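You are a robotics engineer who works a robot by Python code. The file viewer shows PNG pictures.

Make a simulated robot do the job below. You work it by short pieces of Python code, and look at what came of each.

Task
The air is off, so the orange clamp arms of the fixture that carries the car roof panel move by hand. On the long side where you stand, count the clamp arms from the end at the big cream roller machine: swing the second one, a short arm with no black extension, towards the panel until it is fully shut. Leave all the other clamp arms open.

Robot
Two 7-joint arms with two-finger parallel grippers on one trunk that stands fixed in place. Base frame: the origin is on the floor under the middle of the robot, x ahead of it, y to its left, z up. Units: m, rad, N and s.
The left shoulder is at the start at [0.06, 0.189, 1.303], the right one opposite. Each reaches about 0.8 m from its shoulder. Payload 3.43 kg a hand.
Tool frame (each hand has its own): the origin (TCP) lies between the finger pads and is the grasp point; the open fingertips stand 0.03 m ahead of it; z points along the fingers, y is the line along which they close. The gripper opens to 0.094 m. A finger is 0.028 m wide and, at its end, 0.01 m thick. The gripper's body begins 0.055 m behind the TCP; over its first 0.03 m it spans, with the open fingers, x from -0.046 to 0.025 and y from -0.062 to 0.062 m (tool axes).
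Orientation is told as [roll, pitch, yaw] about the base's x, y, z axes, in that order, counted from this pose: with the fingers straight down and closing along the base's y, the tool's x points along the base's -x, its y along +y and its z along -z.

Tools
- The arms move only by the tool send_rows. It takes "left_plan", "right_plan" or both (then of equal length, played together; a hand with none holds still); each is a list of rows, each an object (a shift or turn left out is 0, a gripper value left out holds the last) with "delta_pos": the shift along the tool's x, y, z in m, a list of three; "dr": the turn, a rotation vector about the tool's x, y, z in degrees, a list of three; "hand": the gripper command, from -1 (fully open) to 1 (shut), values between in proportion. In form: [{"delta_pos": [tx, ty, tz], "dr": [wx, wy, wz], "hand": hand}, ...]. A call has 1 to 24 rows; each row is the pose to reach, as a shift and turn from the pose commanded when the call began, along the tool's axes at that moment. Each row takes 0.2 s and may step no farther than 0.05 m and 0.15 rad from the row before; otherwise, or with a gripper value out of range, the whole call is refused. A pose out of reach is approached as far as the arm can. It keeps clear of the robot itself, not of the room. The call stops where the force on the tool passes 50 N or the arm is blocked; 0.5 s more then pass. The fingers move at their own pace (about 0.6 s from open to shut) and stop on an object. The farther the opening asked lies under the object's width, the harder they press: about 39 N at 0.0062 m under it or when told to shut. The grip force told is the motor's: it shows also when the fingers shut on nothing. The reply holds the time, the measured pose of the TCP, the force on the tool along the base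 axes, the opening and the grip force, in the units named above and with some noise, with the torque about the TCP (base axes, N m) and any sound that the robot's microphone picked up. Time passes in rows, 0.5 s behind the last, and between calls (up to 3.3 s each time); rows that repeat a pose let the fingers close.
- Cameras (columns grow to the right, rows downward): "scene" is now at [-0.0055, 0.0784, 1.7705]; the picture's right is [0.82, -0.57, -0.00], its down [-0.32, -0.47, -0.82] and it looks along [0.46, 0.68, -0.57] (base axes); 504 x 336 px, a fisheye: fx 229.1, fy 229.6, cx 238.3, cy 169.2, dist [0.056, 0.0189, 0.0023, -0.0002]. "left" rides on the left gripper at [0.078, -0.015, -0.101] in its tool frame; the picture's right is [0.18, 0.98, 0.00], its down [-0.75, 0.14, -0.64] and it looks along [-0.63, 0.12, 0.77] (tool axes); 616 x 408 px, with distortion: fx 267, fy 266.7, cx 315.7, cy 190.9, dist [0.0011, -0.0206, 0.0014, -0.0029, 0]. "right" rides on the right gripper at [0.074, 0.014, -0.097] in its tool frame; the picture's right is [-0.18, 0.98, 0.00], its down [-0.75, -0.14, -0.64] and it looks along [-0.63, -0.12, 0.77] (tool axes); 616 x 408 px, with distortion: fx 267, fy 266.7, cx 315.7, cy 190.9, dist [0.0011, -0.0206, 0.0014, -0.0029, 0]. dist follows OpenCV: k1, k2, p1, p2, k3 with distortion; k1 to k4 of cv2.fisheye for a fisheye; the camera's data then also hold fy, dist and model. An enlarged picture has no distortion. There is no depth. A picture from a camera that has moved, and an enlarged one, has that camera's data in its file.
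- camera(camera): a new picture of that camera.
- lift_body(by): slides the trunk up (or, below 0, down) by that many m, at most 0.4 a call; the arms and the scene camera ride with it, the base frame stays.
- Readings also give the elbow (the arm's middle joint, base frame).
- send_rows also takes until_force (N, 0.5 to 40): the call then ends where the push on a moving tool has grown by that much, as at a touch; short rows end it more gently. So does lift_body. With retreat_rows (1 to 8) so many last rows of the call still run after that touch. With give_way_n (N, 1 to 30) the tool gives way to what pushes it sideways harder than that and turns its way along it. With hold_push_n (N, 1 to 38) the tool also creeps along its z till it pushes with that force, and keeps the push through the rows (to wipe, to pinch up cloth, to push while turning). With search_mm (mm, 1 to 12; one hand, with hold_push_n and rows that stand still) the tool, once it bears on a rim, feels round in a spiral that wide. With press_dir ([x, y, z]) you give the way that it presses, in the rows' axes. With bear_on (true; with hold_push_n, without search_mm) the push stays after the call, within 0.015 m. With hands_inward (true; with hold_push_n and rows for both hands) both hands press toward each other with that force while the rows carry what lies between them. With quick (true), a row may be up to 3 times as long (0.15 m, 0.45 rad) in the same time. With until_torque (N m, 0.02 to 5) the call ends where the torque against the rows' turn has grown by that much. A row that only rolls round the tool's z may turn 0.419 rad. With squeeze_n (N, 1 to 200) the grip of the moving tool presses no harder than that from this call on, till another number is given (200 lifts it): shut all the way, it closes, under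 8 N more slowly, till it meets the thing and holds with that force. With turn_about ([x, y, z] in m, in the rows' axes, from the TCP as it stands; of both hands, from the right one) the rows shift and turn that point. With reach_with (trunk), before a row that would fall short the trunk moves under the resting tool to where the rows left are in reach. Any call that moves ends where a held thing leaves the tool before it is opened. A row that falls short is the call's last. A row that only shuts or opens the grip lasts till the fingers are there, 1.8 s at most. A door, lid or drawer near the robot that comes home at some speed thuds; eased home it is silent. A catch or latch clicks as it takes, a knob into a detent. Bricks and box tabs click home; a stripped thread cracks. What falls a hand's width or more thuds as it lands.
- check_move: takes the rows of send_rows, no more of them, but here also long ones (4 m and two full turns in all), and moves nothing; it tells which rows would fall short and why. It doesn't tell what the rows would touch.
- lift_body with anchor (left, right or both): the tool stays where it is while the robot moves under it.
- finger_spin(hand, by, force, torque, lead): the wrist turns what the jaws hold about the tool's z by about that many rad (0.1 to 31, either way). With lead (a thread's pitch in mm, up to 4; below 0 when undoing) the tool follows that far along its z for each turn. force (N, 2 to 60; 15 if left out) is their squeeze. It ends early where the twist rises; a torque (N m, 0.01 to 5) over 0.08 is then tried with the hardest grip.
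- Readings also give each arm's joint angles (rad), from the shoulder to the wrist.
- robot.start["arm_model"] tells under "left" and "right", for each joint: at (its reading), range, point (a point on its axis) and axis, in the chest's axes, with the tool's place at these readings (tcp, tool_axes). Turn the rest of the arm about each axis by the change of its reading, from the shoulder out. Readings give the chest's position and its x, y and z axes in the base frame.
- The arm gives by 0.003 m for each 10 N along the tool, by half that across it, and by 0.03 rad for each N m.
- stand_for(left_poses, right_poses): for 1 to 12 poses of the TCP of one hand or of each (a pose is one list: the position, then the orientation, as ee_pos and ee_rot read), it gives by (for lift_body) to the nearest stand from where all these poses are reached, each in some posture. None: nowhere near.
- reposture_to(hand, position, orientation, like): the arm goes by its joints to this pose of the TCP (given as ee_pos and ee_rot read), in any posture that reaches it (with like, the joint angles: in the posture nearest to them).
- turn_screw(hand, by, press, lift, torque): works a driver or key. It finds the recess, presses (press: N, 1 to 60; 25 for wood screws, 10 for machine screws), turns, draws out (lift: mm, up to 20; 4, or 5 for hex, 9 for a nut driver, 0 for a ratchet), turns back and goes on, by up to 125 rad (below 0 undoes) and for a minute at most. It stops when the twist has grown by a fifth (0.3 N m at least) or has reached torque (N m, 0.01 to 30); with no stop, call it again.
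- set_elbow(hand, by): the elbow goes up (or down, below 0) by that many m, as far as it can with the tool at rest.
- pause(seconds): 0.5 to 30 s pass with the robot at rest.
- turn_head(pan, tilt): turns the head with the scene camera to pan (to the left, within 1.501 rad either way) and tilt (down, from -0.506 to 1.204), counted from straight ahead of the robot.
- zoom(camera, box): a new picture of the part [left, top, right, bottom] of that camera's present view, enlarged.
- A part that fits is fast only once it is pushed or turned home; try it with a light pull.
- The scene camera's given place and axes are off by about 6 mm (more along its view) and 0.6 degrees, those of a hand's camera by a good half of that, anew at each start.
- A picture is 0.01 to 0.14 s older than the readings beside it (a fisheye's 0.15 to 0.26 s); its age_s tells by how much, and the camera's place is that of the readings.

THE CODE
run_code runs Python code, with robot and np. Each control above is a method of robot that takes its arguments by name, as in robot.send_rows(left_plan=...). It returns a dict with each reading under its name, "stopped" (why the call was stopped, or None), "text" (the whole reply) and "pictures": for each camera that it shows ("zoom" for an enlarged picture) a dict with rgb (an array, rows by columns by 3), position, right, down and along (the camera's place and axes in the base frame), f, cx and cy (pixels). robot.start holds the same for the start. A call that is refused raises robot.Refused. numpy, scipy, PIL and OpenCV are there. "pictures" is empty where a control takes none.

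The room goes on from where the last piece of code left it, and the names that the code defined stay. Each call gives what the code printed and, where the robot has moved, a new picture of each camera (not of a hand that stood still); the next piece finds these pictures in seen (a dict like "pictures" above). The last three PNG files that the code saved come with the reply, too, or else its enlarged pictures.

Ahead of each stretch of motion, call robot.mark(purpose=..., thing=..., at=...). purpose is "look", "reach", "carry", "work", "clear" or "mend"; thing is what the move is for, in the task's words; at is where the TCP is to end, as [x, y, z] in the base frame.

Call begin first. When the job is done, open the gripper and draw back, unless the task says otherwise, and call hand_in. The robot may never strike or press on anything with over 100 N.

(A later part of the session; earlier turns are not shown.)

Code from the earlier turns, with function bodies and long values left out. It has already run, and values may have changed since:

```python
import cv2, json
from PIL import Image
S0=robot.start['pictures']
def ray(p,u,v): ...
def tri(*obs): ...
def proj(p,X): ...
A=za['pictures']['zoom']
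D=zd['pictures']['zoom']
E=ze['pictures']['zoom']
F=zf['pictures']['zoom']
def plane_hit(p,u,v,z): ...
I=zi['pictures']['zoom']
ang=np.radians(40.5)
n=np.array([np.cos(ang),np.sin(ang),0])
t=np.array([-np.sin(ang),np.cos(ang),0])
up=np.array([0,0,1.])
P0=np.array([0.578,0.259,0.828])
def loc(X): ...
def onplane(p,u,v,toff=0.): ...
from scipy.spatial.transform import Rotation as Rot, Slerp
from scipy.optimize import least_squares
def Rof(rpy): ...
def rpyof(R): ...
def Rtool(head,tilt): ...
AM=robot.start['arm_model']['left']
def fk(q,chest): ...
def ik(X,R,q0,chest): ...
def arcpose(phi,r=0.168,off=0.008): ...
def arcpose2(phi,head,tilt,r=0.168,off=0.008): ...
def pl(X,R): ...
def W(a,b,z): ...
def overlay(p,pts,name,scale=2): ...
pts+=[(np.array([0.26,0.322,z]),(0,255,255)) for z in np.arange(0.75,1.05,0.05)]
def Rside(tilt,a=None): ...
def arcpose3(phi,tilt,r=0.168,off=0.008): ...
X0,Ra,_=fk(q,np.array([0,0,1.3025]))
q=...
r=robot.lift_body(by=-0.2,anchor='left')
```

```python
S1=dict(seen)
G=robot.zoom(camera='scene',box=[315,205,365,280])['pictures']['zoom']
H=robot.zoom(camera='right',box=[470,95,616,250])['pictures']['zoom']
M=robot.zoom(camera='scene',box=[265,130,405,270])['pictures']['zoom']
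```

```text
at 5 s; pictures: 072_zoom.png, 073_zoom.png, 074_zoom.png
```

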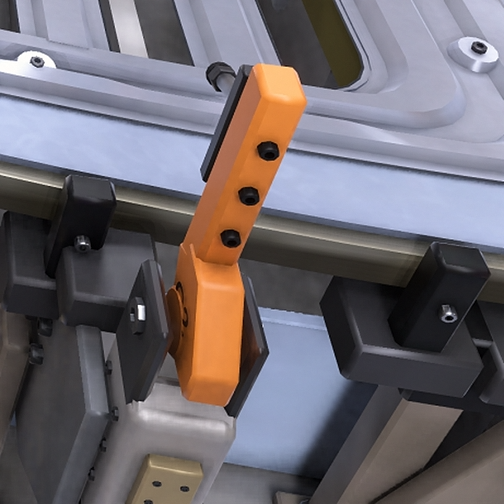

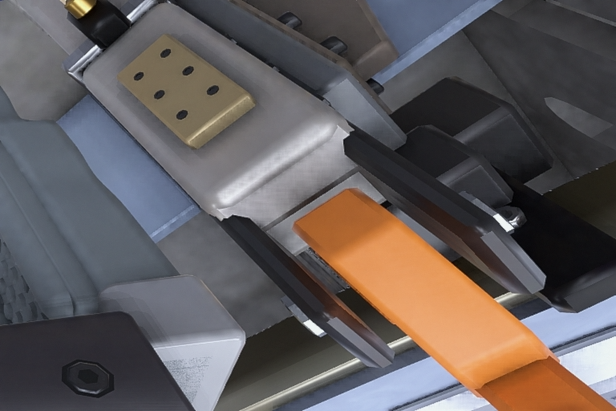

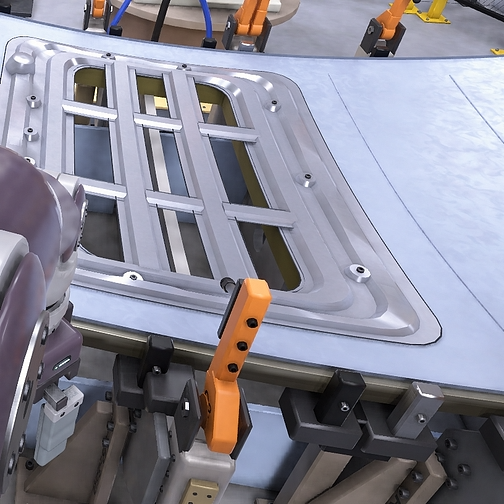

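```python
def darkblobs(p,box,thr):
    g=cv2.cvtColor(p['rgb'],cv2.COLOR_RGB2GRAY)[box[1]:box[3],box[0]:box[2]]
    k,l,s,c=cv2.connectedComponentsWithStats((g<thr).astype(np.uint8))
    return [(np.round(c[i]+box[:2],1).tolist(),int(s[i,4])) for i in range(1,k)]
print(darkblobs(E,(35,5,100,65),70))
OBS={'b1':[('s',D,245,234),('r',E,260,201),('s',G,231,239)],
'b2':[('s',D,262,195),('r',E,306,240),('s',G,249,196)],
'b3':[('s',D,280,153),('r',E,360,287),('s',G,268,151)],
'pad':[('s',D,236,44),('s',G,218,74)],
'bb':[('l',F,421,357),('r',E,281,116),('s',D,97,208),('s',G,83,243),('r',H,513,217)],
'pivL':[('l',F,301,338),('s',D,147,306),('s',G,135,318)],
'hexLtop':[('r',E,239,92),('s',D,152,304),('s',G,141,312)],
'hexRtop':[('r',E,137,179),('r',H,314,327)],
'plate':[('r',H,174.8,83),('s',A,186.2,361.5),('l',F,228.8,171.3)],
'pb':[('s',I,88,186),('r',E,438,213),('s',G,38,62)],
'bb2':[('s',A,400,214),('s',G,449,313)],
'top':[('s',D,289,78),('r',E,445,358),('s',G,279,82)]}
def BA(OBS,verbose=True):
    names=list(OBS);X0=np.array([tri(*[o[1:] for o in OBS[k]])[0] for k in names])
    ci={'s':0,'r':1,'l':2};sp=np.array([.005,.003,.003]);sr=np.radians([.5,.3,.3])
    def cam(p,e):
        Rc=np.stack([p['right'],p['down'],p['along']],1);q=dict(p)
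        q['position']=np.array(p['position'])+Rc@e[:3];Rn=Rc@Rot.from_rotvec(e[3:]).as_matrix()
        q['right'],q['down'],q['along']=Rn.T;return q
    def f(x):
        e=x[:18].reshape(3,6);X=x[18:].reshape(-1,3);res=[(e[:,:3]/sp[:,None]).ravel(),(e[:,3:]/sr[:,None]).ravel()]
        for k,Xk in zip(names,X):
            for c,p,u,v in OBS[k]:
                res.append((proj(cam(p,e[ci[c]]),Xk)[0]-[u,v])/(p['f']*0.002))
        return np.concatenate(res)
    s=least_squares(f,np.r_[np.zeros(18),X0.ravel()],x_scale=0.01)
    cov=np.linalg.inv(s.jac.T@s.jac);sd=np.sqrt(np.diag(cov))[18:].reshape(-1,3);X=s.x[18:].reshape(-1,3)
    if verbose:
        print('cost',s.cost,s.x[:18].reshape(3,6))
        for k,a,b in zip(names,X,sd):print(k,a,loc(a),b)
    return dict(zip(names,X)),s.x[:18].reshape(3,6),cam
PT,CE,camfix=BA(OBS)
```

```text
[([35.7, 5.7], 6), ([58.4, 10.5], 23), ([85.0, 14.0], 1), ([69.8, 19.5], 25), ([40.6, 29.3], 22), ([82.1, 29.5], 29), ([51.5, 38.5], 24), ([62.9, 48.9], 25)]
cost 4.837129794549793 [[ 0.0024 -0.0005  0.0015  0.0091  0.0008 -0.0009]
 [-0.0005 -0.0004 -0.0013  0.0044  0.0011  0.0022]
 [ 0.0003 -0.0002  0.0006  0.0006  0.0003 -0.0017]]
b1 [0.5925 0.2723 0.8972] [0.0197 0.0007 0.0692] [0.0041 0.0035 0.0043]
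b2 [0.593  0.2725 0.9378] [0.0202 0.0005 0.1098] [0.0041 0.0034 0.0039]
b3 [0.5942 0.273  0.9779] [0.0214 0.0001 0.1499] [0.004  0.0034 0.0036]
pad [0.6568 0.3404 0.9481] [0.1128 0.0108 0.1201] [0.0127 0.0058 0.0133]
bb [0.6171 0.3728 0.7601] [ 0.1036  0.0611 -0.0679] [0.0038 0.0032 0.0031]
pivL [0.5591 0.2959 0.8132] [ 0.0096  0.0403 -0.0148] [0.0051 0.003  0.0051]
hexLtop [0.5606 0.2943 0.8199] [ 0.0097  0.0381 -0.0081] [0.004  0.0035 0.0048]
hexRtop [0.6206 0.2464 0.8119] [ 0.0241 -0.0373 -0.0161] [0.0039 0.0035 0.0033]
plate [0.5508 0.2313 0.6823] [-0.0387 -0.0034 -0.1457] [0.0035 0.0031 0.0038]
pb [0.7162 0.5061 0.7821] [ 0.2656  0.0981 -0.0459] [0.0057 0.0053 0.0056]
bb2 [0.7965 0.1865 0.751 ] [ 0.1191 -0.197  -0.077 ] [0.0176 0.0043 0.0193]
top [0.6075 0.2873 1.0177] [0.0408 0.0023 0.1897] [0.004  0.0034 0.0033]
at 5 s; pictures: none, as the robot has not moved
```

```python
ang=np.radians(42);n=np.array([np.cos(ang),np.sin(ang),0]);t=np.array([-np.sin(ang),np.cos(ang),0])
P0=np.array([0.5905,0.2705,0.812])
cur=r
def rows_from(Xc,Rc,poses,hands=None):
    out=[]
    for i,(X,R) in enumerate(poses):
        d={'delta_pos':[float(v) for v in Rc.T@(X-Xc)],'dr':[float(v) for v in np.degrees(Rot.from_matrix(Rc.T@R).as_rotvec())]}
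        if hands is not None:d['hand']=float(hands[i])
        out.append(d)
    return out
Xc=np.array(cur['left_ee_pos']);Rc=Rof(cur['left_ee_rot'])
X1,R1=arcpose3(0,42,r=0.178,off=-0.042)
Xm=W(-0.17,0.04,1.04)
sl=Slerp([0,1],Rot.from_matrix([Rc,R1]));N=14;poses=[]
for i in range(1,N+1):
    s=i/N;s=s*s*(3-2*s)
    poses.append(((1-s)**2*Xc+2*s*(1-s)*Xm+s*s*X1,sl(s).as_matrix()))
rows=rows_from(Xc,Rc,poses,[min(1,-1+2*(i+1)/7) for i in range(N)])
print([loc(p[0]).round(3).tolist() for p in poses])
c=robot.check_move(left_plan=rows);print(c['text'])
```

```text
[[-0.209, 0.252, 0.257], [-0.206, 0.234, 0.254], [-0.2, 0.209, 0.25], [-0.192, 0.178, 0.246], [-0.181, 0.146, 0.24], [-0.168, 0.114, 0.235], [-0.153, 0.084, 0.228], [-0.137, 0.059, 0.222], [-0.119, 0.038, 0.217], [-0.102, 0.023, 0.211], [-0.087, 0.012, 0.207], [-0.074, 0.005, 0.203], [-0.065, 0.001, 0.201], [-0.062, 0.0, 0.2]]
every row is in reach
at 5 s; pictures: scene
```

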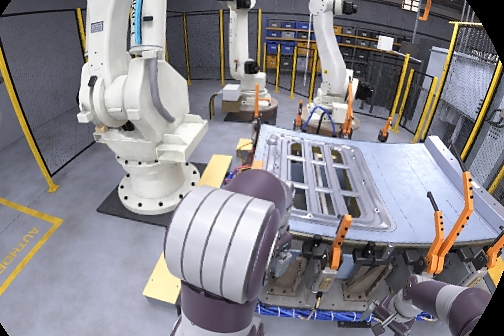

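```python
robot.mark(purpose='reach',thing='second orange clamp arm',at=[float(v) for v in X1])
cur=robot.send_rows(left_plan=rows);print(cur['text']);Xc,Rc=X1,R1
```

```text
time: 8.6
left_ee_pos: [0.5443, 0.2285, 1.0128]
left_ee_rot: [0.735, 0.004, -0.837]
left_wrist_force: [0.0, -0.9, -0.4]
left_wrist_torque: [0.01, 0.01, 0.03]
left_grip_width: 0.0001
left_grip_force: 30.0
left_joint angles: [-0.138, 0.291, 0.501, 1.656, -1.306, 0.562, 0.408]
left_elbow: [0.2411, 0.1624, 1.3541]
right_ee_pos: [0.4139, -0.0123, 0.9416]
right_ee_rot: [-0.003, 0.001, 0.001]
right_wrist_force: [0.4, 0.4, -0.6]
right_wrist_torque: [-0.04, -0.04, -0.01]
right_grip_width: 0.0939
right_grip_force: 0.1
right_joint angles: [-0.466, 0.302, 0.618, 1.529, -0.002, 0.693, 0.466]
right_elbow: [0.235, -0.1002, 1.3311]
left joints allow a turn about the tool's z of: [3.491, -3.142]
trunk travel left (down, up): [-0.675, 0.315]
chest position: [0.0017, 0.0002, 1.1116]
chest axes: [[1.0, 0.0, -0.0016], [0.0, 1.0, -0.0004], [0.0016, 0.0004, 1.0]]
head pan, tilt: [0.97, 0.604]
at 9 s; pictures: scene, left
```

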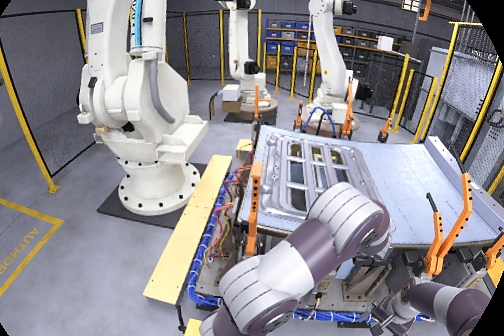

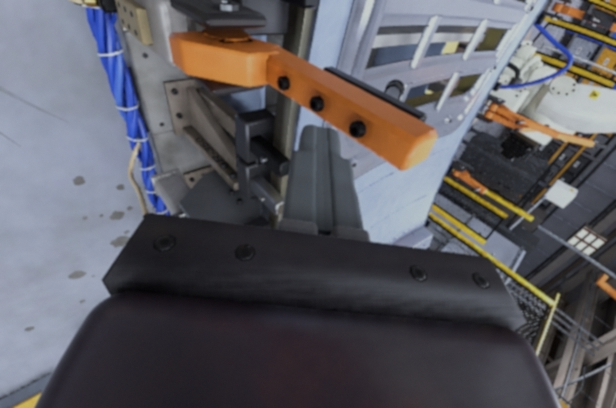

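```python
S2=dict(seen)
N1=robot.zoom(camera='left',box=[255,40,455,190])['pictures']['zoom']
N2=robot.zoom(camera='left',box=[100,0,300,130])['pictures']['zoom']
N3=robot.zoom(camera='scene',box=[200,140,330,300])['pictures']['zoom']
```

```text
at 9 s; pictures: 079_zoom.png, 080_zoom.png, 081_zoom.png
```

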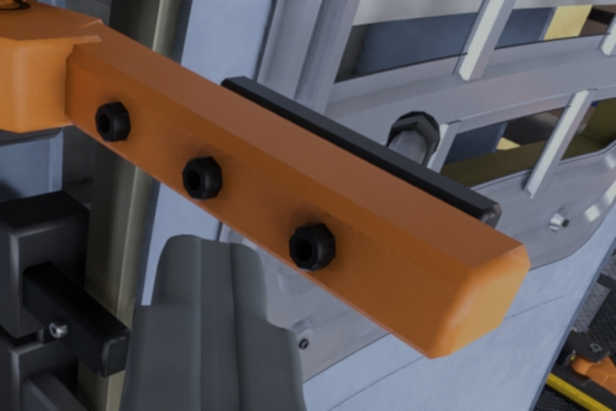

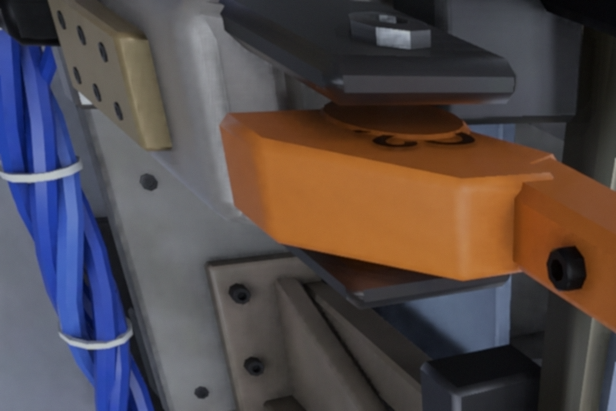

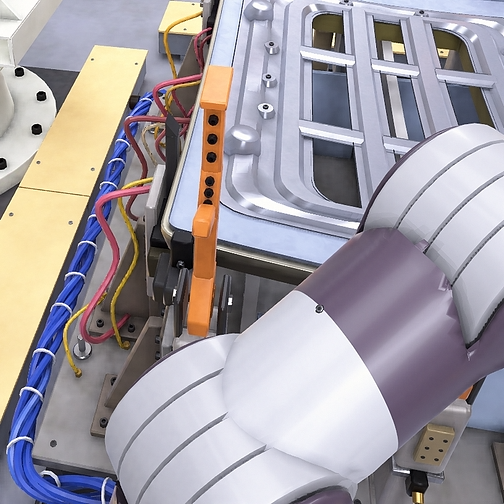

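```python
OBS['b1'].append(('l',N1,106,123));OBS['b2'].append(('l',N1,196,179));OBS['b3'].append(('l',N1,306,248))
OBS['pad'].append(('l',N1,414,137));OBS['pivL'].append(('l',N2,390,20));OBS['hexLtop'].append(('l',N2,403,38))
OBS['top'].append(('l',N1,487,300));OBS['bb2'].append(('l',N1,58,329))
hs=np.array([(62,18),(82,35),(103,51),(78,76),(97,93),(118,111)]).mean(0);OBS['plate'].append(('l',N2,*hs))
OBS['plate'].append(('r',E,60.9,29.4))
PT,CE,camfix=BA(OBS)
N1f=camfix(N1,CE[2]);N2f=camfix(N2,CE[2])
# side plate's top edge (horizontal, lies in swing plane) and heading
for z in (0.85,0.86):
    a=plane_hit(N2f,345,82,z);b=plane_hit(N2f,505,80,z);print(a,b,np.degrees(np.arctan2(*(b-a)[[1,0]])))
# corners of the arm's left back edge (t=+0.0125)
for uv in [(75,45),(468,275)]:print(loc(onplane(N1f,*uv,0.011)))
for uv in [(105,25),(520,240)]:print(loc(onplane(N1f,*uv,0.0135)))
# fingertip as seen
print(proj(N1f,np.array(cur['left_ee_pos'])+0.03*Rc[:,2]+0.007*Rc[:,0]))
```

```text
cost 19.370188220988098 [[ 0.0033 -0.0013  0.0008  0.0106  0.0037  0.0036]
 [-0.0013  0.001  -0.0044  0.0027 -0.0006  0.0016]
 [-0.0013  0.0015  0.0031  0.0011  0.0007 -0.0077]]
b1 [0.5893 0.2685 0.9023] [-0.0023 -0.0007  0.0903] [0.0025 0.0015 0.0026]
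b2 [0.5902 0.269  0.9426] [-0.0013 -0.0009  0.1306] [0.0025 0.0015 0.0024]
b3 [0.5915 0.2694 0.983 ] [-0.     -0.0015  0.171 ] [0.0025 0.0015 0.0022]
pad [0.6608 0.3387 0.9469] [0.0979 0.0037 0.1349] [0.0043 0.0022 0.0031]
bb [0.6169 0.3714 0.7629] [ 0.0871  0.0573 -0.0491] [0.0025 0.0018 0.0022]
pivL [0.5607 0.296  0.8144] [-0.0051  0.0389  0.0024] [0.0028 0.0016 0.0031]
hexLtop [0.5626 0.2941 0.8214] [-0.0049  0.0362  0.0094] [0.0025 0.0016 0.0032]
hexRtop [0.6198 0.2448 0.8153] [ 0.0046 -0.0388  0.0033] [0.003  0.0026 0.0028]
plate [0.5516 0.2309 0.6843] [-0.0554 -0.0034 -0.1277] [0.0023 0.0015 0.0027]
pb [0.7151 0.5027 0.7865] [ 0.2479  0.0892 -0.0255] [0.0044 0.0039 0.0048]
bb2 [0.8026 0.185  0.7448] [ 0.1004 -0.2054 -0.0672] [0.0066 0.0016 0.0067]
top [0.6059 0.285  1.0223] [0.0212 0.0005 0.2103] [0.0025 0.0017 0.002 ]
[0.544  0.2686 0.85  ] [0.5773 0.3029 0.85  ] 45.80464327969557
[0.5392 0.267  0.86  ] [0.571  0.2997 0.86  ] 45.80464327969549
[0.0079 0.011  0.0567]
[0.0047 0.011  0.2099]
[0.0286 0.0135 0.0443]
[0.0302 0.0135 0.208 ]
[[210.6704 266.4393]]
at 9 s; pictures: none, as the robot has not moved
```

```python
ang=np.radians(44);n=np.array([np.cos(ang),np.sin(ang),0]);t=np.array([-np.sin(ang),np.cos(ang),0])
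P0=np.array([0.591,0.270,0.813])
def tipof(c):return np.array(c['left_ee_pos'])+0.03*Rof(c['left_ee_rot'])[:,2]
def polar(c):
    l=loc(tipof(c));return round(float(np.degrees(np.arctan2(l[0],l[2]))),2),round(float(np.hypot(l[0],l[2])),4),round(float(l[1]),4)
def ap(phi):return arcpose3(phi,42-4*np.clip(phi,0,65)/65,r=0.183+0.004*np.clip(phi,0,50)/50,off=0.)
poses=[];tipc=Xc+0.03*Rc[:,2];tip0=ap(0)[0]+0.03*ap(0)[1][:,2]
sl=Slerp([0,1],Rot.from_matrix([Rc,ap(0)[1]]))
for s in (0.2,0.48,0.75,1.0):
    R=sl(s).as_matrix();poses.append((tipc+(tip0-tipc)*s-0.03*R[:,2],R))
for phi in (2.5,5.5,9,13,17,21,25,29,33,37,40.5,43.3,45):poses.append(ap(phi))
rows=rows_from(Xc,Rc,poses)
c=robot.check_move(left_plan=rows);print(c['text'])
if 'every row is in reach' in c['text']:
    robot.mark(purpose='work',thing='second orange clamp arm: swing it towards the panel',at=[float(v) for v in poses[-1][0]])
    cur=robot.send_rows(left_plan=rows);print(cur['text']);print(polar(cur))
    if not cur['stopped']:Xc,Rc=poses[-1]
```

```text
every row is in reach
time: 12.5
left_ee_pos: [0.6671, 0.3455, 0.9679]
left_ee_rot: [0.678, 0.004, -0.799]
left_wrist_force: [-11.2, -7.6, -0.1]
left_wrist_torque: [-0.16, 0.18, 0.07]
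left_grip_width: 0.0001
left_grip_force: 30.4
left_joint angles: [0.129, 0.897, 0.159, 1.143, -0.845, 0.532, -0.274]
left_elbow: [0.3391, 0.2238, 1.2554]
right_ee_pos: [0.4125, -0.0115, 0.9423]
right_ee_rot: [-0.001, 0.001, 0.001]
right_wrist_force: [0.0, -0.2, -0.8]
right_wrist_torque: [-0.03, -0.01, 0.01]
right_grip_width: 0.0939
right_grip_force: 0.1
right_joint angles: [-0.464, 0.305, 0.618, 1.525, 0.0, 0.695, 0.464]
right_elbow: [0.2322, -0.0995, 1.332]
left joints allow a turn about the tool's z of: [2.618, -3.491]
trunk travel left (down, up): [-0.685, 0.305]
chest position: [0.0006, -0.0007, 1.1123]
chest axes: [[1.0, 0.0, -0.0003], [0.0, 1.0, 0.0006], [0.0003, -0.0006, 1.0]]
head pan, tilt: [0.97, 0.604]
(43.77, 0.1822, 0.0016)
at 12 s; pictures: scene, left
```

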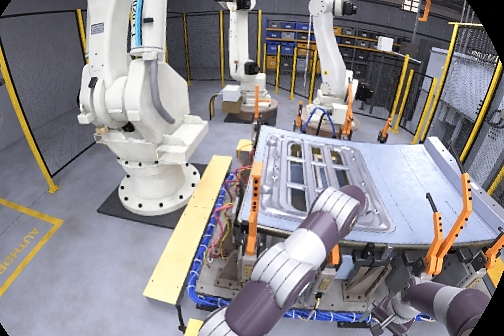

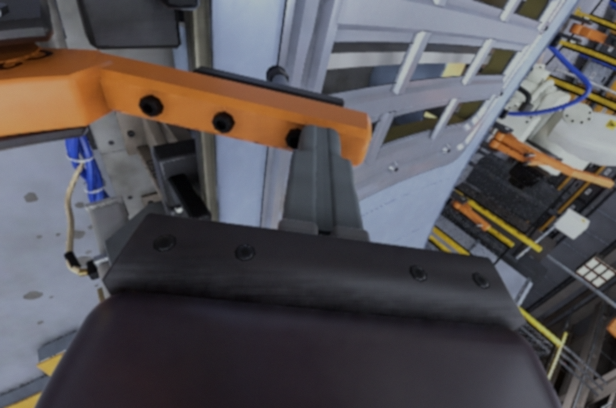

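```python
Q1=robot.zoom(camera='left',box=[130,30,390,190])['pictures']['zoom']
Q2=robot.zoom(camera='left',box=[230,30,340,120])['pictures']['zoom']
def swing(X,phi):
    return P0+Rot.from_rotvec(t*np.radians(phi)).apply(X-P0)
Lf=camfix(seen['left'],CE[2])
for phi in (40,42,44,46):
    print(phi,[proj(Lf,swing(PT[k],phi))[0].round(1).tolist() for k in ('b1','b2','b3','pad')],swing(PT['pad'],phi))
```

```text
40 [[147.0, 114.5], [219.0, 133.5], [292.0, 153.3], [281.2, 82.2]] [0.7062 0.3826 0.8526]
42 [[150.9, 112.4], [222.9, 130.0], [294.6, 148.0], [278.8, 79.6]] [0.7072 0.3835 0.847 ]
44 [[154.5, 110.3], [226.3, 126.6], [296.7, 143.0], [276.3, 77.1]] [0.7079 0.3843 0.8413]
46 [[157.9, 108.2], [229.3, 123.2], [298.4, 138.2], [273.6, 74.7]] [0.7086 0.3849 0.8355]
at 12 s; pictures: 085_zoom.png, 086_zoom.png
```

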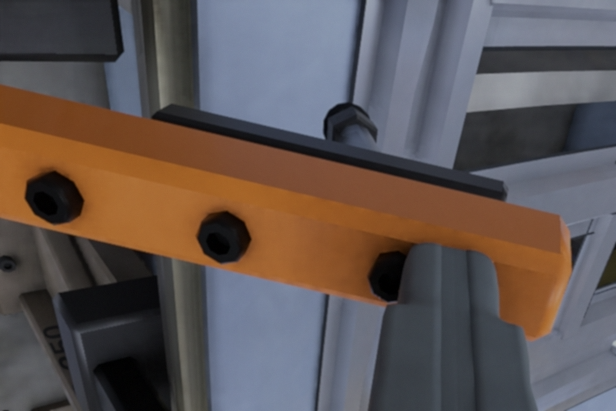

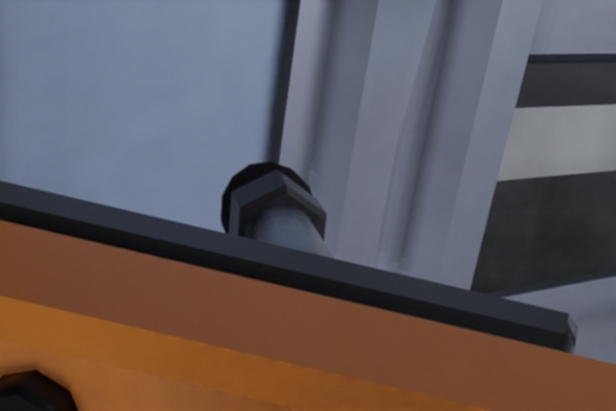

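```python
def ap(phi):return arcpose3(phi,42-4*np.clip(phi,0,65)/65,r=0.185,off=0.)
phis=[47,49.5,52,54.5,57,59,60.5,62]+list(np.arange(63,79,1.0))
poses=[ap(p) for p in phis];rows=rows_from(Xc,Rc,poses)
c=robot.check_move(left_plan=rows);print(c['text'])
if 'every row is in reach' in c['text']:
    robot.mark(purpose='work',thing='second orange clamp arm: swing it fully shut',at=[float(v) for v in ap(66)[0]])
    cur=robot.send_rows(left_plan=rows,until_force=14);print(cur['text']);print(cur['stopped'],polar(cur))
```

```text
every row is in reach
time: 16.7
left_ee_pos: [0.6934, 0.3721, 0.9146]
left_ee_rot: [0.653, 0.009, -0.797]
left_wrist_force: [-8.5, -4.5, 5.4]
left_wrist_torque: [-0.05, 0.23, 0.05]
left_grip_width: 0.0001
left_grip_force: 30.1
left_joint angles: [0.173, 1.169, 0.065, 0.904, -0.716, 0.564, -0.443]
left_elbow: [0.3648, 0.2406, 1.1957]
right_ee_pos: [0.4124, -0.0111, 0.9426]
right_ee_rot: [-0.003, 0.001, 0.001]
right_wrist_force: [1.4, 0.1, 0.7]
right_wrist_torque: [0.01, -0.02, 0.02]
right_grip_width: 0.0939
right_grip_force: 0.1
right_joint angles: [-0.464, 0.305, 0.618, 1.525, 0.0, 0.695, 0.464]
right_elbow: [0.2322, -0.0995, 1.332]
left joints allow a turn about the tool's z of: [2.443, -3.665]
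trunk travel left (down, up): [-0.685, 0.305]
chest position: [0.0003, -0.0002, 1.1122]
chest axes: [[1.0, 0.0001, 0.0], [-0.0001, 1.0, 0.0002], [0.0, -0.0002, 1.0]]
head pan, tilt: [0.97, 0.604]
stopped in row 15 (left hand): the force on the tool changed by as much as was asked; the commanded pose now lies on the row's line, as far along as the tool got
stopped in row 15 (left hand): the force on the tool changed by as much as was asked; the commanded pose now lies on the row's line, as far along as the tool got (64.47, 0.1804, 0.0026)
at 17 s; pictures: scene, left
```

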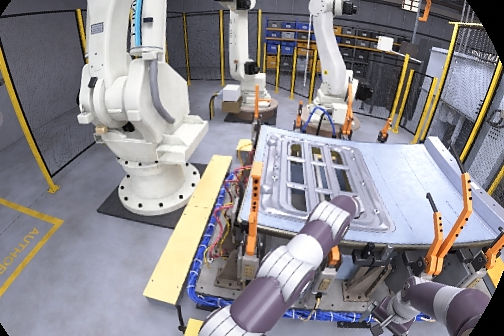

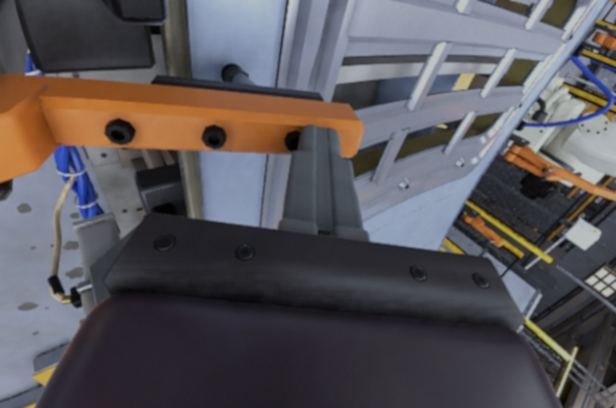

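```python
S4=dict(seen)
T1=robot.zoom(camera='left',box=[90,20,380,200])['pictures']['zoom']
T2=robot.zoom(camera='left',box=[185,35,290,105])['pictures']['zoom']
T3=robot.zoom(camera='scene',box=[300,200,380,290])['pictures']['zoom']
Lf=camfix(seen['left'],CE[2])
for phi in (62,64,66,68):
    print(phi,[proj(Lf,swing(PT[k],phi))[0].round(1).tolist() for k in ('b1','b2','b3','pad')],swing(PT['pad'],phi))
```

```text
62 [[124.9, 143.7], [219.4, 150.0], [300.1, 155.8], [239.3, 80.3]] [0.7085 0.3848 0.7894]
64 [[127.5, 140.2], [220.3, 145.2], [298.6, 149.8], [234.9, 77.7]] [0.7078 0.3841 0.7836]
66 [[129.7, 136.8], [220.9, 140.6], [296.9, 144.2], [230.4, 75.1]] [0.707  0.3834 0.778 ]
68 [[131.6, 133.5], [221.1, 136.2], [295.0, 138.9], [225.8, 72.6]] [0.706  0.3824 0.7723]
at 17 s; pictures: 090_zoom.png, 091_zoom.png, 092_zoom.png
```

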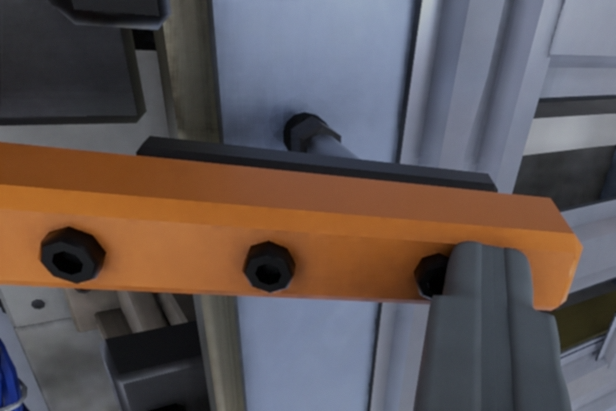

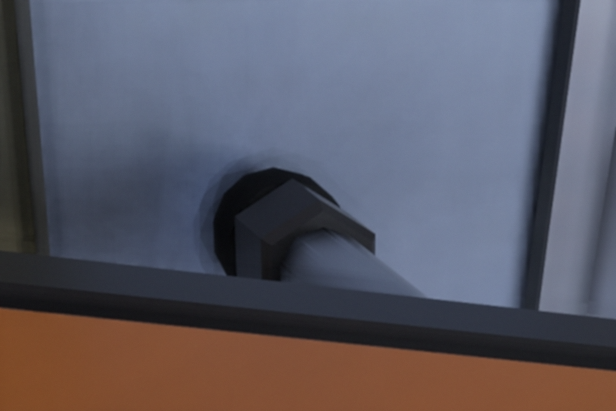

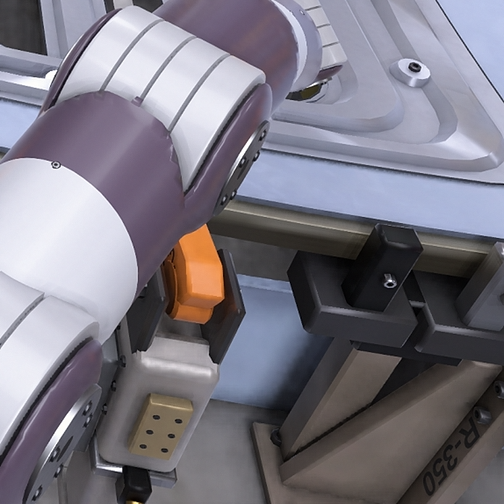

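```python
def lineplane(p,a,b):
    p=camfix(p,CE[2]);o,d1=ray(p,*a);_,d2=ray(p,*b);m=np.cross(d1,d2);m/=np.linalg.norm(m);return m,m@o
def at_t0(ls):
    Am=np.array([l[0] for l in ls]+[t]);bm=np.array([l[1] for l in ls]+[t@P0]);X=np.linalg.lstsq(Am,bm,rcond=None)[0];return X,loc(X),Am@X-bm
print('edge',at_t0([lineplane(Q1,(198,40),(208,350)),lineplane(T1,(213,10),(244,390)),lineplane(N1,(186,0),(143,300))]))
print('frame',at_t0([lineplane(Q1,(363,0),(318,410)),lineplane(T1,(420,0),(368,410)),lineplane(N1,(274,0),(257,78))]))
print('edge2',at_t0([lineplane(Q1,(198,40),(208,350)),lineplane(T1,(213,10),(244,390))]))
print('frame2',at_t0([lineplane(Q1,(363,0),(318,410)),lineplane(T1,(420,0),(368,410))]))
# arm angle and pad from joint fit of the three hand views
def f(x):
    piv=P0+x[0]*n+x[1]*up;res=[]
    for j,(k,uvs) in enumerate([('b1',[(106,123),(47,202),(66,261)]),('b2',[(196,179),(220,241),(267,272)]),('pad',[(414,137),(347,125),(305,134)])]):
        X=x[4+3*j:7+3*j]
        for p,uv,ph in zip((N1,Q1,T1),uvs,(0,x[2],x[3])):
            Y=piv+Rot.from_rotvec(t*np.radians(ph)).apply(X-piv);res+=list(proj(camfix(p,CE[2]),Y)[0]-uv)
        res+=list((X-PT[k])/0.002)
    res+=[x[0]/0.002,x[1]/0.002]
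    return np.array(res)
s=least_squares(f,np.r_[0,0,45,65,PT['b1'],PT['b2'],PT['pad']]);print(s.x,s.cost)
piv=P0+s.x[0]*n+s.x[1]*up;Y=piv+Rot.from_rotvec(t*np.radians(s.x[3])).apply(s.x[10:13]-piv);print('pad now',Y,loc(Y))
```

```text
edge (array([0.6862, 0.362 , 0.7835]), array([ 0.1324, -0.    , -0.0295]), array([ 0.0007, -0.0006, -0.0002, -0.    ]))
frame (array([0.7439, 0.4177, 0.7693]), array([ 0.2126,  0.    , -0.0437]), array([ 0.0005, -0.0005, -0.    ,  0.    ]))
edge2 (array([0.6827, 0.3586, 0.7974]), array([ 0.1275, -0.    , -0.0156]), array([ 0.,  0., -0.]))
frame2 (array([0.7183, 0.393 , 0.8223]), array([0.177 , 0.    , 0.0093]), array([0., 0., 0.]))
[-0.0043 -0.0015 43.788  64.7098  0.5913  0.2687  0.8991  0.5906  0.2689
  0.9419  0.6582  0.3382  0.9486] 11.326974297296562
pad now [0.7061 0.3844 0.7797] [ 0.1623  0.0024 -0.0333]
at 17 s; pictures: none, as the robot has not moved
```

```python
Rn=Rof(cur['left_ee_rot']);ph=np.radians(65);m=np.cos(ph)*n-np.sin(ph)*up;md=Rn.T@m
robot.mark(purpose='work',thing='second orange clamp arm: press it home',at=[float(v) for v in np.array(cur['left_ee_pos'])+0.002*m])
prev=cur
cur=robot.send_rows(left_plan=[{'delta_pos':[float(v) for v in md*d]} for d in (0.0025,0.005,0.007,0.007,0.007)])
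print(cur['text']);print(polar(prev),polar(cur),np.array(cur['left_wrist_force'])@m)
U1=robot.zoom(camera='left',box=[90,20,380,200])['pictures']['zoom']
U2=robot.zoom(camera='left',box=[185,35,290,105])['pictures']['zoom']
U3=robot.zoom(camera='scene',box=[300,200,380,290])['pictures']['zoom']
```

```text
time: 17.7
left_ee_pos: [0.6933, 0.3722, 0.9143]
left_ee_rot: [0.661, 0.006, -0.802]
left_wrist_force: [-15.0, -8.1, 13.1]
left_mean force: [-14.91, -7.5, 13.28]
left_wrist_torque: [-0.06, 0.33, 0.08]
left_grip_width: 0.0001
left_grip_force: 30.1
left_joint angles: [0.175, 1.178, 0.063, 0.894, -0.717, 0.557, -0.447]
left_elbow: [0.362, 0.2443, 1.1956]
right_ee_pos: [0.4114, -0.0136, 0.942]
right_ee_rot: [-0.001, -0.001, 0.001]
right_wrist_force: [0.8, 0.1, -0.5]
right_mean force: [0.06, 0.08, 0.19]
right_wrist_torque: [-0.01, 0.0, 0.01]
right_grip_width: 0.0939
right_grip_force: 0.0
right_joint angles: [-0.464, 0.305, 0.618, 1.525, 0.0, 0.695, 0.464]
right_elbow: [0.2322, -0.0995, 1.332]
left joints allow a turn about the tool's z of: [2.443, -3.665]
trunk travel left (down, up): [-0.685, 0.305]
chest position: [-0.0021, -0.0014, 1.1119]
chest axes: [[1.0, 0.0001, 0.0017], [-0.0001, 1.0, 0.0012], [-0.0017, -0.0012, 1.0]]
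head pan, tilt: [0.97, 0.604]
(64.47, 0.1804, 0.0026) (64.54, 0.1805, 0.0026) -18.810684085999217
at 18 s; pictures: scene, 094_zoom.png, 095_zoom.png, 096_zoom.png
```

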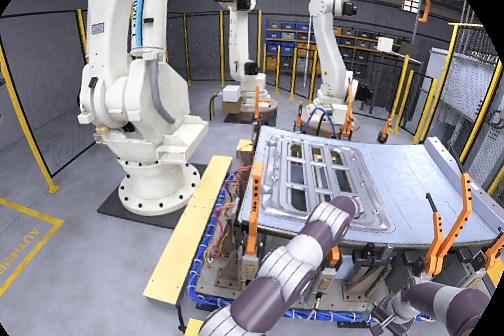

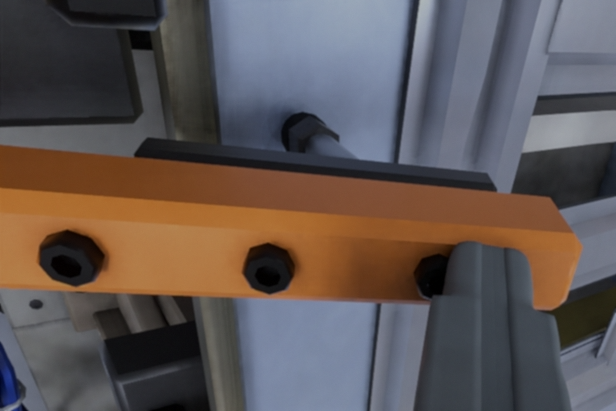

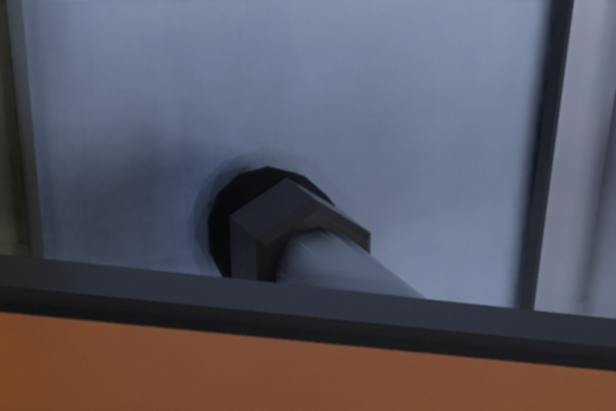

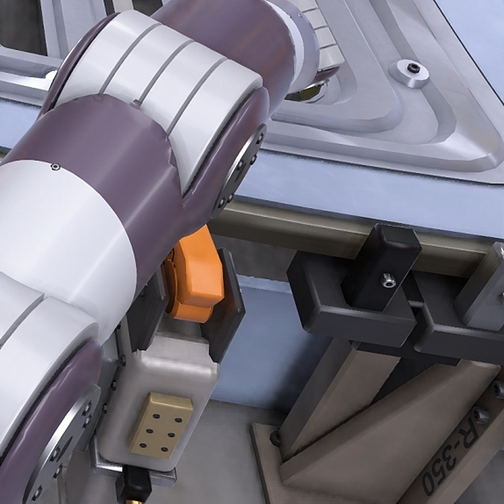

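```python
Rn=Rof(cur['left_ee_rot']);Xn=np.array(cur['left_ee_pos'])+0.007*m
Xe=W(-0.05,0.01,1.05);Xm=Xn-0.11*m
N=11;poses=[]
for i in range(1,N+1):
    s=i/N;s=s*s*(3-2*s);poses.append(((1-s)**2*Xn+2*s*(1-s)*Xm+s*s*Xe,Rn))
rows=rows_from(Xn,Rn,poses,[1,1,1,1,0.5,0,-0.5,-1,-1,-1,-1])
c=robot.check_move(left_plan=rows);print(c['text'])
if 'every row is in reach' in c['text']:
    robot.mark(purpose='clear',thing='second orange clamp arm',at=[float(v) for v in Xe])
    cur=robot.send_rows(left_plan=rows);print(cur['text'])
```

```text
every row is in reach
time: 20.2
left_ee_pos: [0.5507, 0.2461, 1.0479]
left_ee_rot: [0.664, -0.003, -0.805]
left_wrist_force: [-0.1, -0.2, 0.3]
left_wrist_torque: [0.04, 0.01, 0.01]
left_grip_width: 0.0937
left_grip_force: 0.1
left_joint angles: [-0.077, 0.316, 0.347, 1.641, -0.977, 0.585, 0.044]
left_elbow: [0.2353, 0.1745, 1.3665]
right_ee_pos: [0.4126, -0.0102, 0.9404]
right_ee_rot: [-0.003, 0.001, 0.001]
right_wrist_force: [-0.4, 0.5, 0.7]
right_wrist_torque: [-0.01, 0.02, 0.02]
right_grip_width: 0.0939
right_grip_force: 0.0
right_joint angles: [-0.466, 0.304, 0.618, 1.527, -0.002, 0.695, 0.466]
right_elbow: [0.2332, -0.0992, 1.3325]
left joints allow a turn about the tool's z of: [2.967, -3.142]
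trunk travel left (down, up): [-0.685, 0.305]
chest position: [0.0028, 0.0006, 1.1124]
chest axes: [[1.0, 0.0, -0.0016], [0.0, 1.0, -0.0004], [0.0016, 0.0004, 1.0]]
head pan, tilt: [0.97, 0.604]
at 20 s; pictures: scene, left
```

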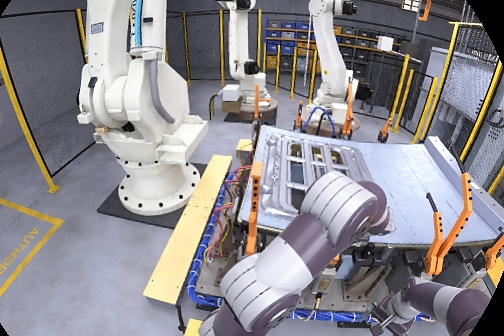

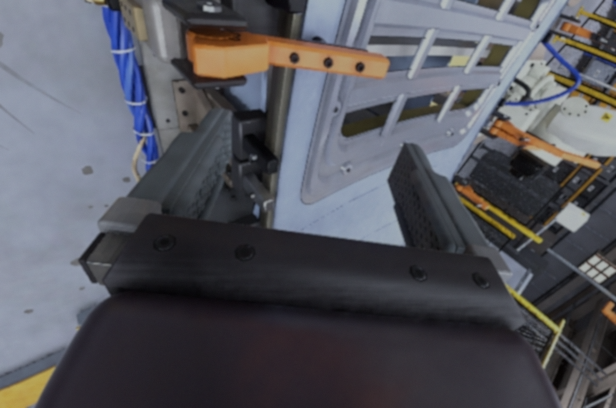

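```python
V1=robot.zoom(camera='left',box=[250,15,410,110])['pictures']['zoom']
V2=robot.zoom(camera='right',box=[470,95,616,260])['pictures']['zoom']
Vf=camfix(V1,CE[2])
for phi in (60,62.5,64.7,67):
    print(phi,[proj(Vf,piv+Rot.from_rotvec(t*np.radians(phi)).apply(X-piv))[0].round(1).tolist() for X in (s_ for s_ in (PT['b1'],PT['b2'],PT['b3'],PT['pad']))])
a=S1['scene']['rgb'];b=seen['scene']['rgb']
Image.fromarray(np.vstack([cv2.resize(x[70:300,220:504],None,fx=2.5,fy=2.5,interpolation=cv2.INTER_CUBIC) for x in (a,b)])).save('cmp.png')
Image.fromarray(V1['rgb']).save('v1.png');Image.fromarray(V2['rgb']).save('v2.png')
```

```text
60 [[173.5, 203.7], [302.2, 225.5], [423.0, 246.7], [269.5, 142.0]]
62.5 [[171.9, 199.7], [298.3, 219.6], [416.1, 239.0], [255.7, 136.0]]
64.7 [[170.1, 196.2], [294.4, 214.5], [409.4, 232.2], [243.3, 130.8]]
67 [[167.8, 192.4], [289.7, 209.1], [401.9, 225.2], [230.1, 125.5]]
at 20 s; pictures: cmp.png, v1.png, v2.png
```

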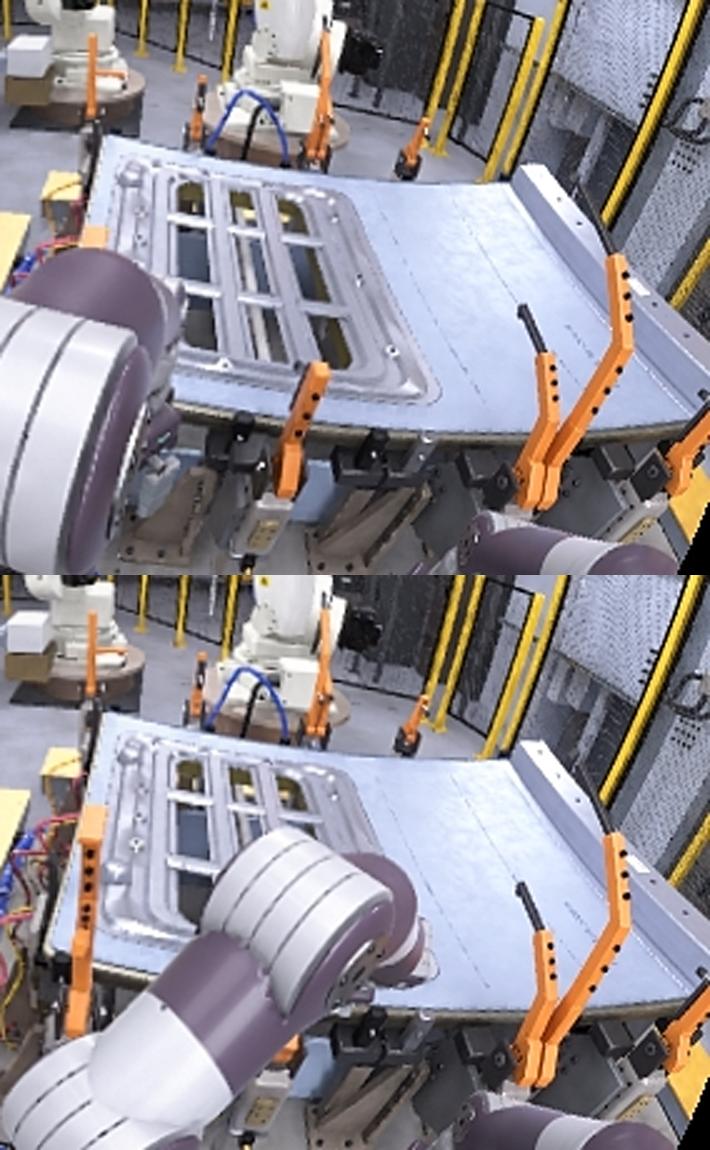

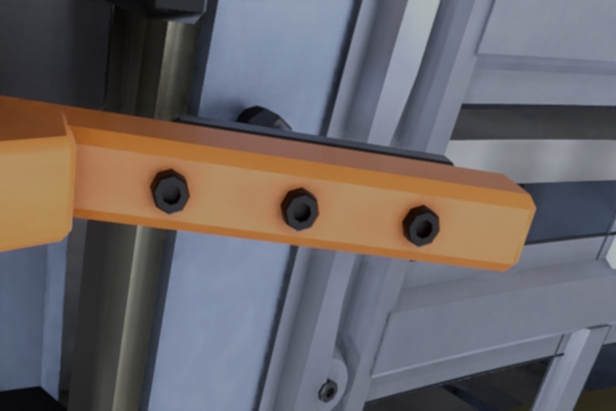

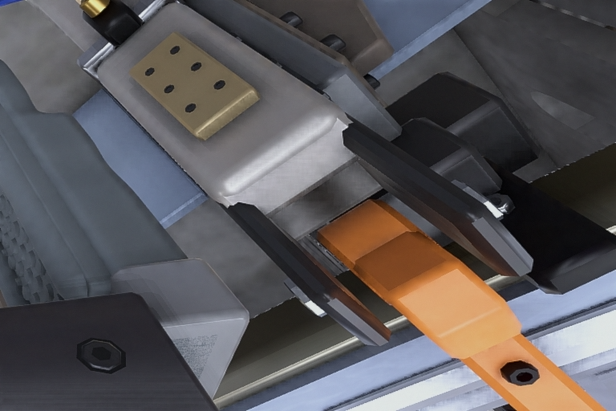

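```python
V3=robot.zoom(camera='left',box=[285,15,360,65])['pictures']['zoom']
V4=robot.zoom(camera='scene',box=[300,200,380,290])['pictures']['zoom']
def ortho(p,zf,res=0.0002):
    p=camfix(p,CE[2]);a=np.arange(0.11,0.23,res);b=np.arange(0.045,-0.015,-res)
    aa,bb=np.meshgrid(a,b);X=P0+aa[...,None]*n+bb[...,None]*t;X[...,2]=zf(aa)
    uv=proj(p,X.reshape(-1,3)).reshape(*aa.shape,2).astype(np.float32)
    return cv2.remap(p['rgb'],uv[...,0],uv[...,1],cv2.INTER_CUBIC)
print('edge',at_t0([lineplane(U1,(211,10),(243,390)),lineplane(V1,(209,30),(148,400))]))
print('frame',at_t0([lineplane(U1,(419,0),(368,410)),lineplane(V1,(361,0),(257,410))]))
zf=lambda a:0.7835+(a-0.1324)*(0.7693-0.7835)/(0.2126-0.1324)
Image.fromarray(np.vstack([ortho(U1,zf),ortho(V1,zf)])).save('ortho.png')
Image.fromarray(V3['rgb']).save('v3.png')
Image.fromarray(np.hstack([cv2.resize(x['rgb'][200:420,110:290],None,fx=3,fy=3,interpolation=cv2.INTER_CUBIC) for x in (U3,V4)])).save('heel.png')
```

```text
edge (array([0.6871, 0.3628, 0.7822]), array([ 0.1336, -0.    , -0.0308]), array([-0., -0., -0.]))
frame (array([0.746 , 0.4197, 0.7669]), array([ 0.2155, -0.    , -0.0461]), array([-0., -0., -0.]))
at 20 s; pictures: ortho.png, v3.png, heel.png
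```

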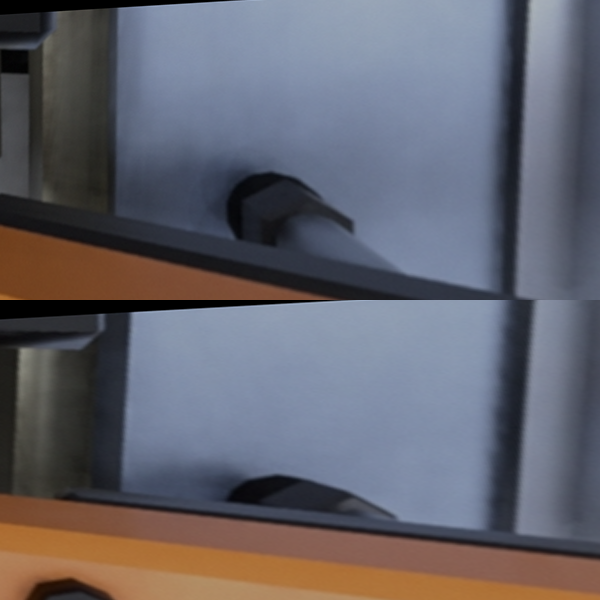

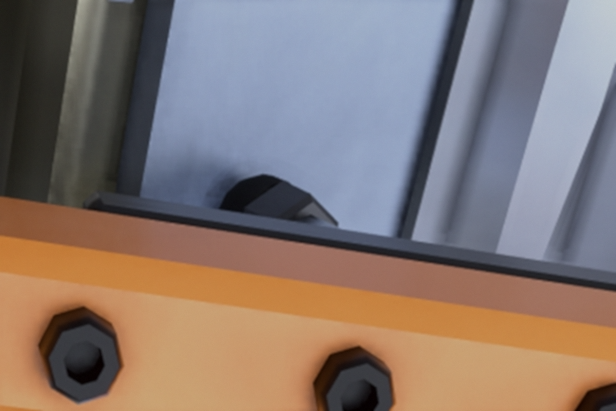

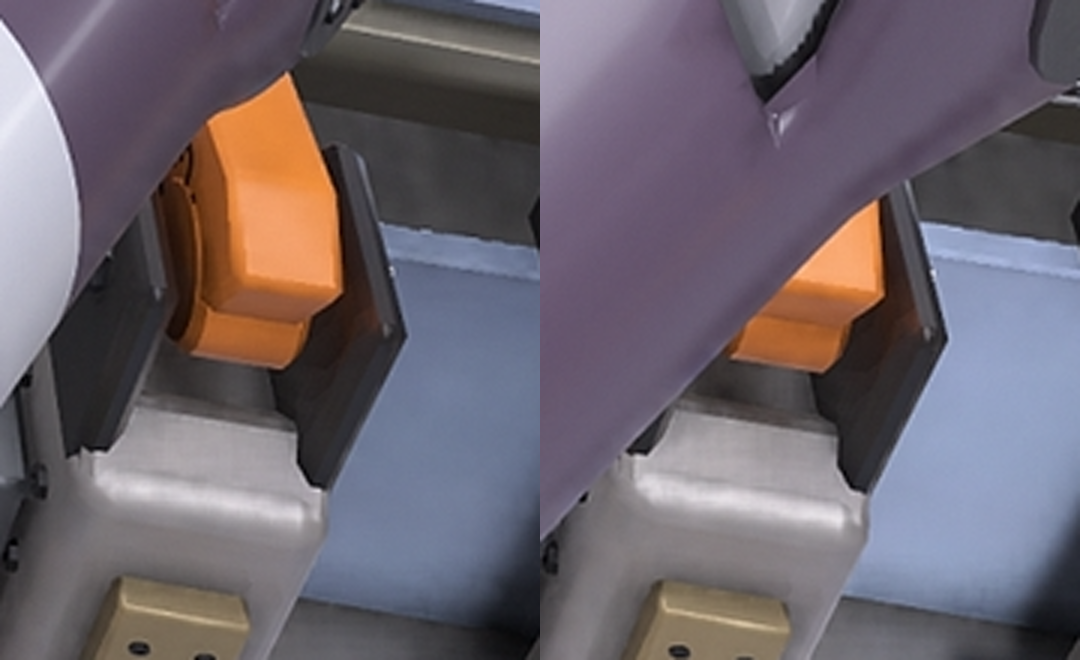

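Request:
hand_in()

```text
Handed in.
```

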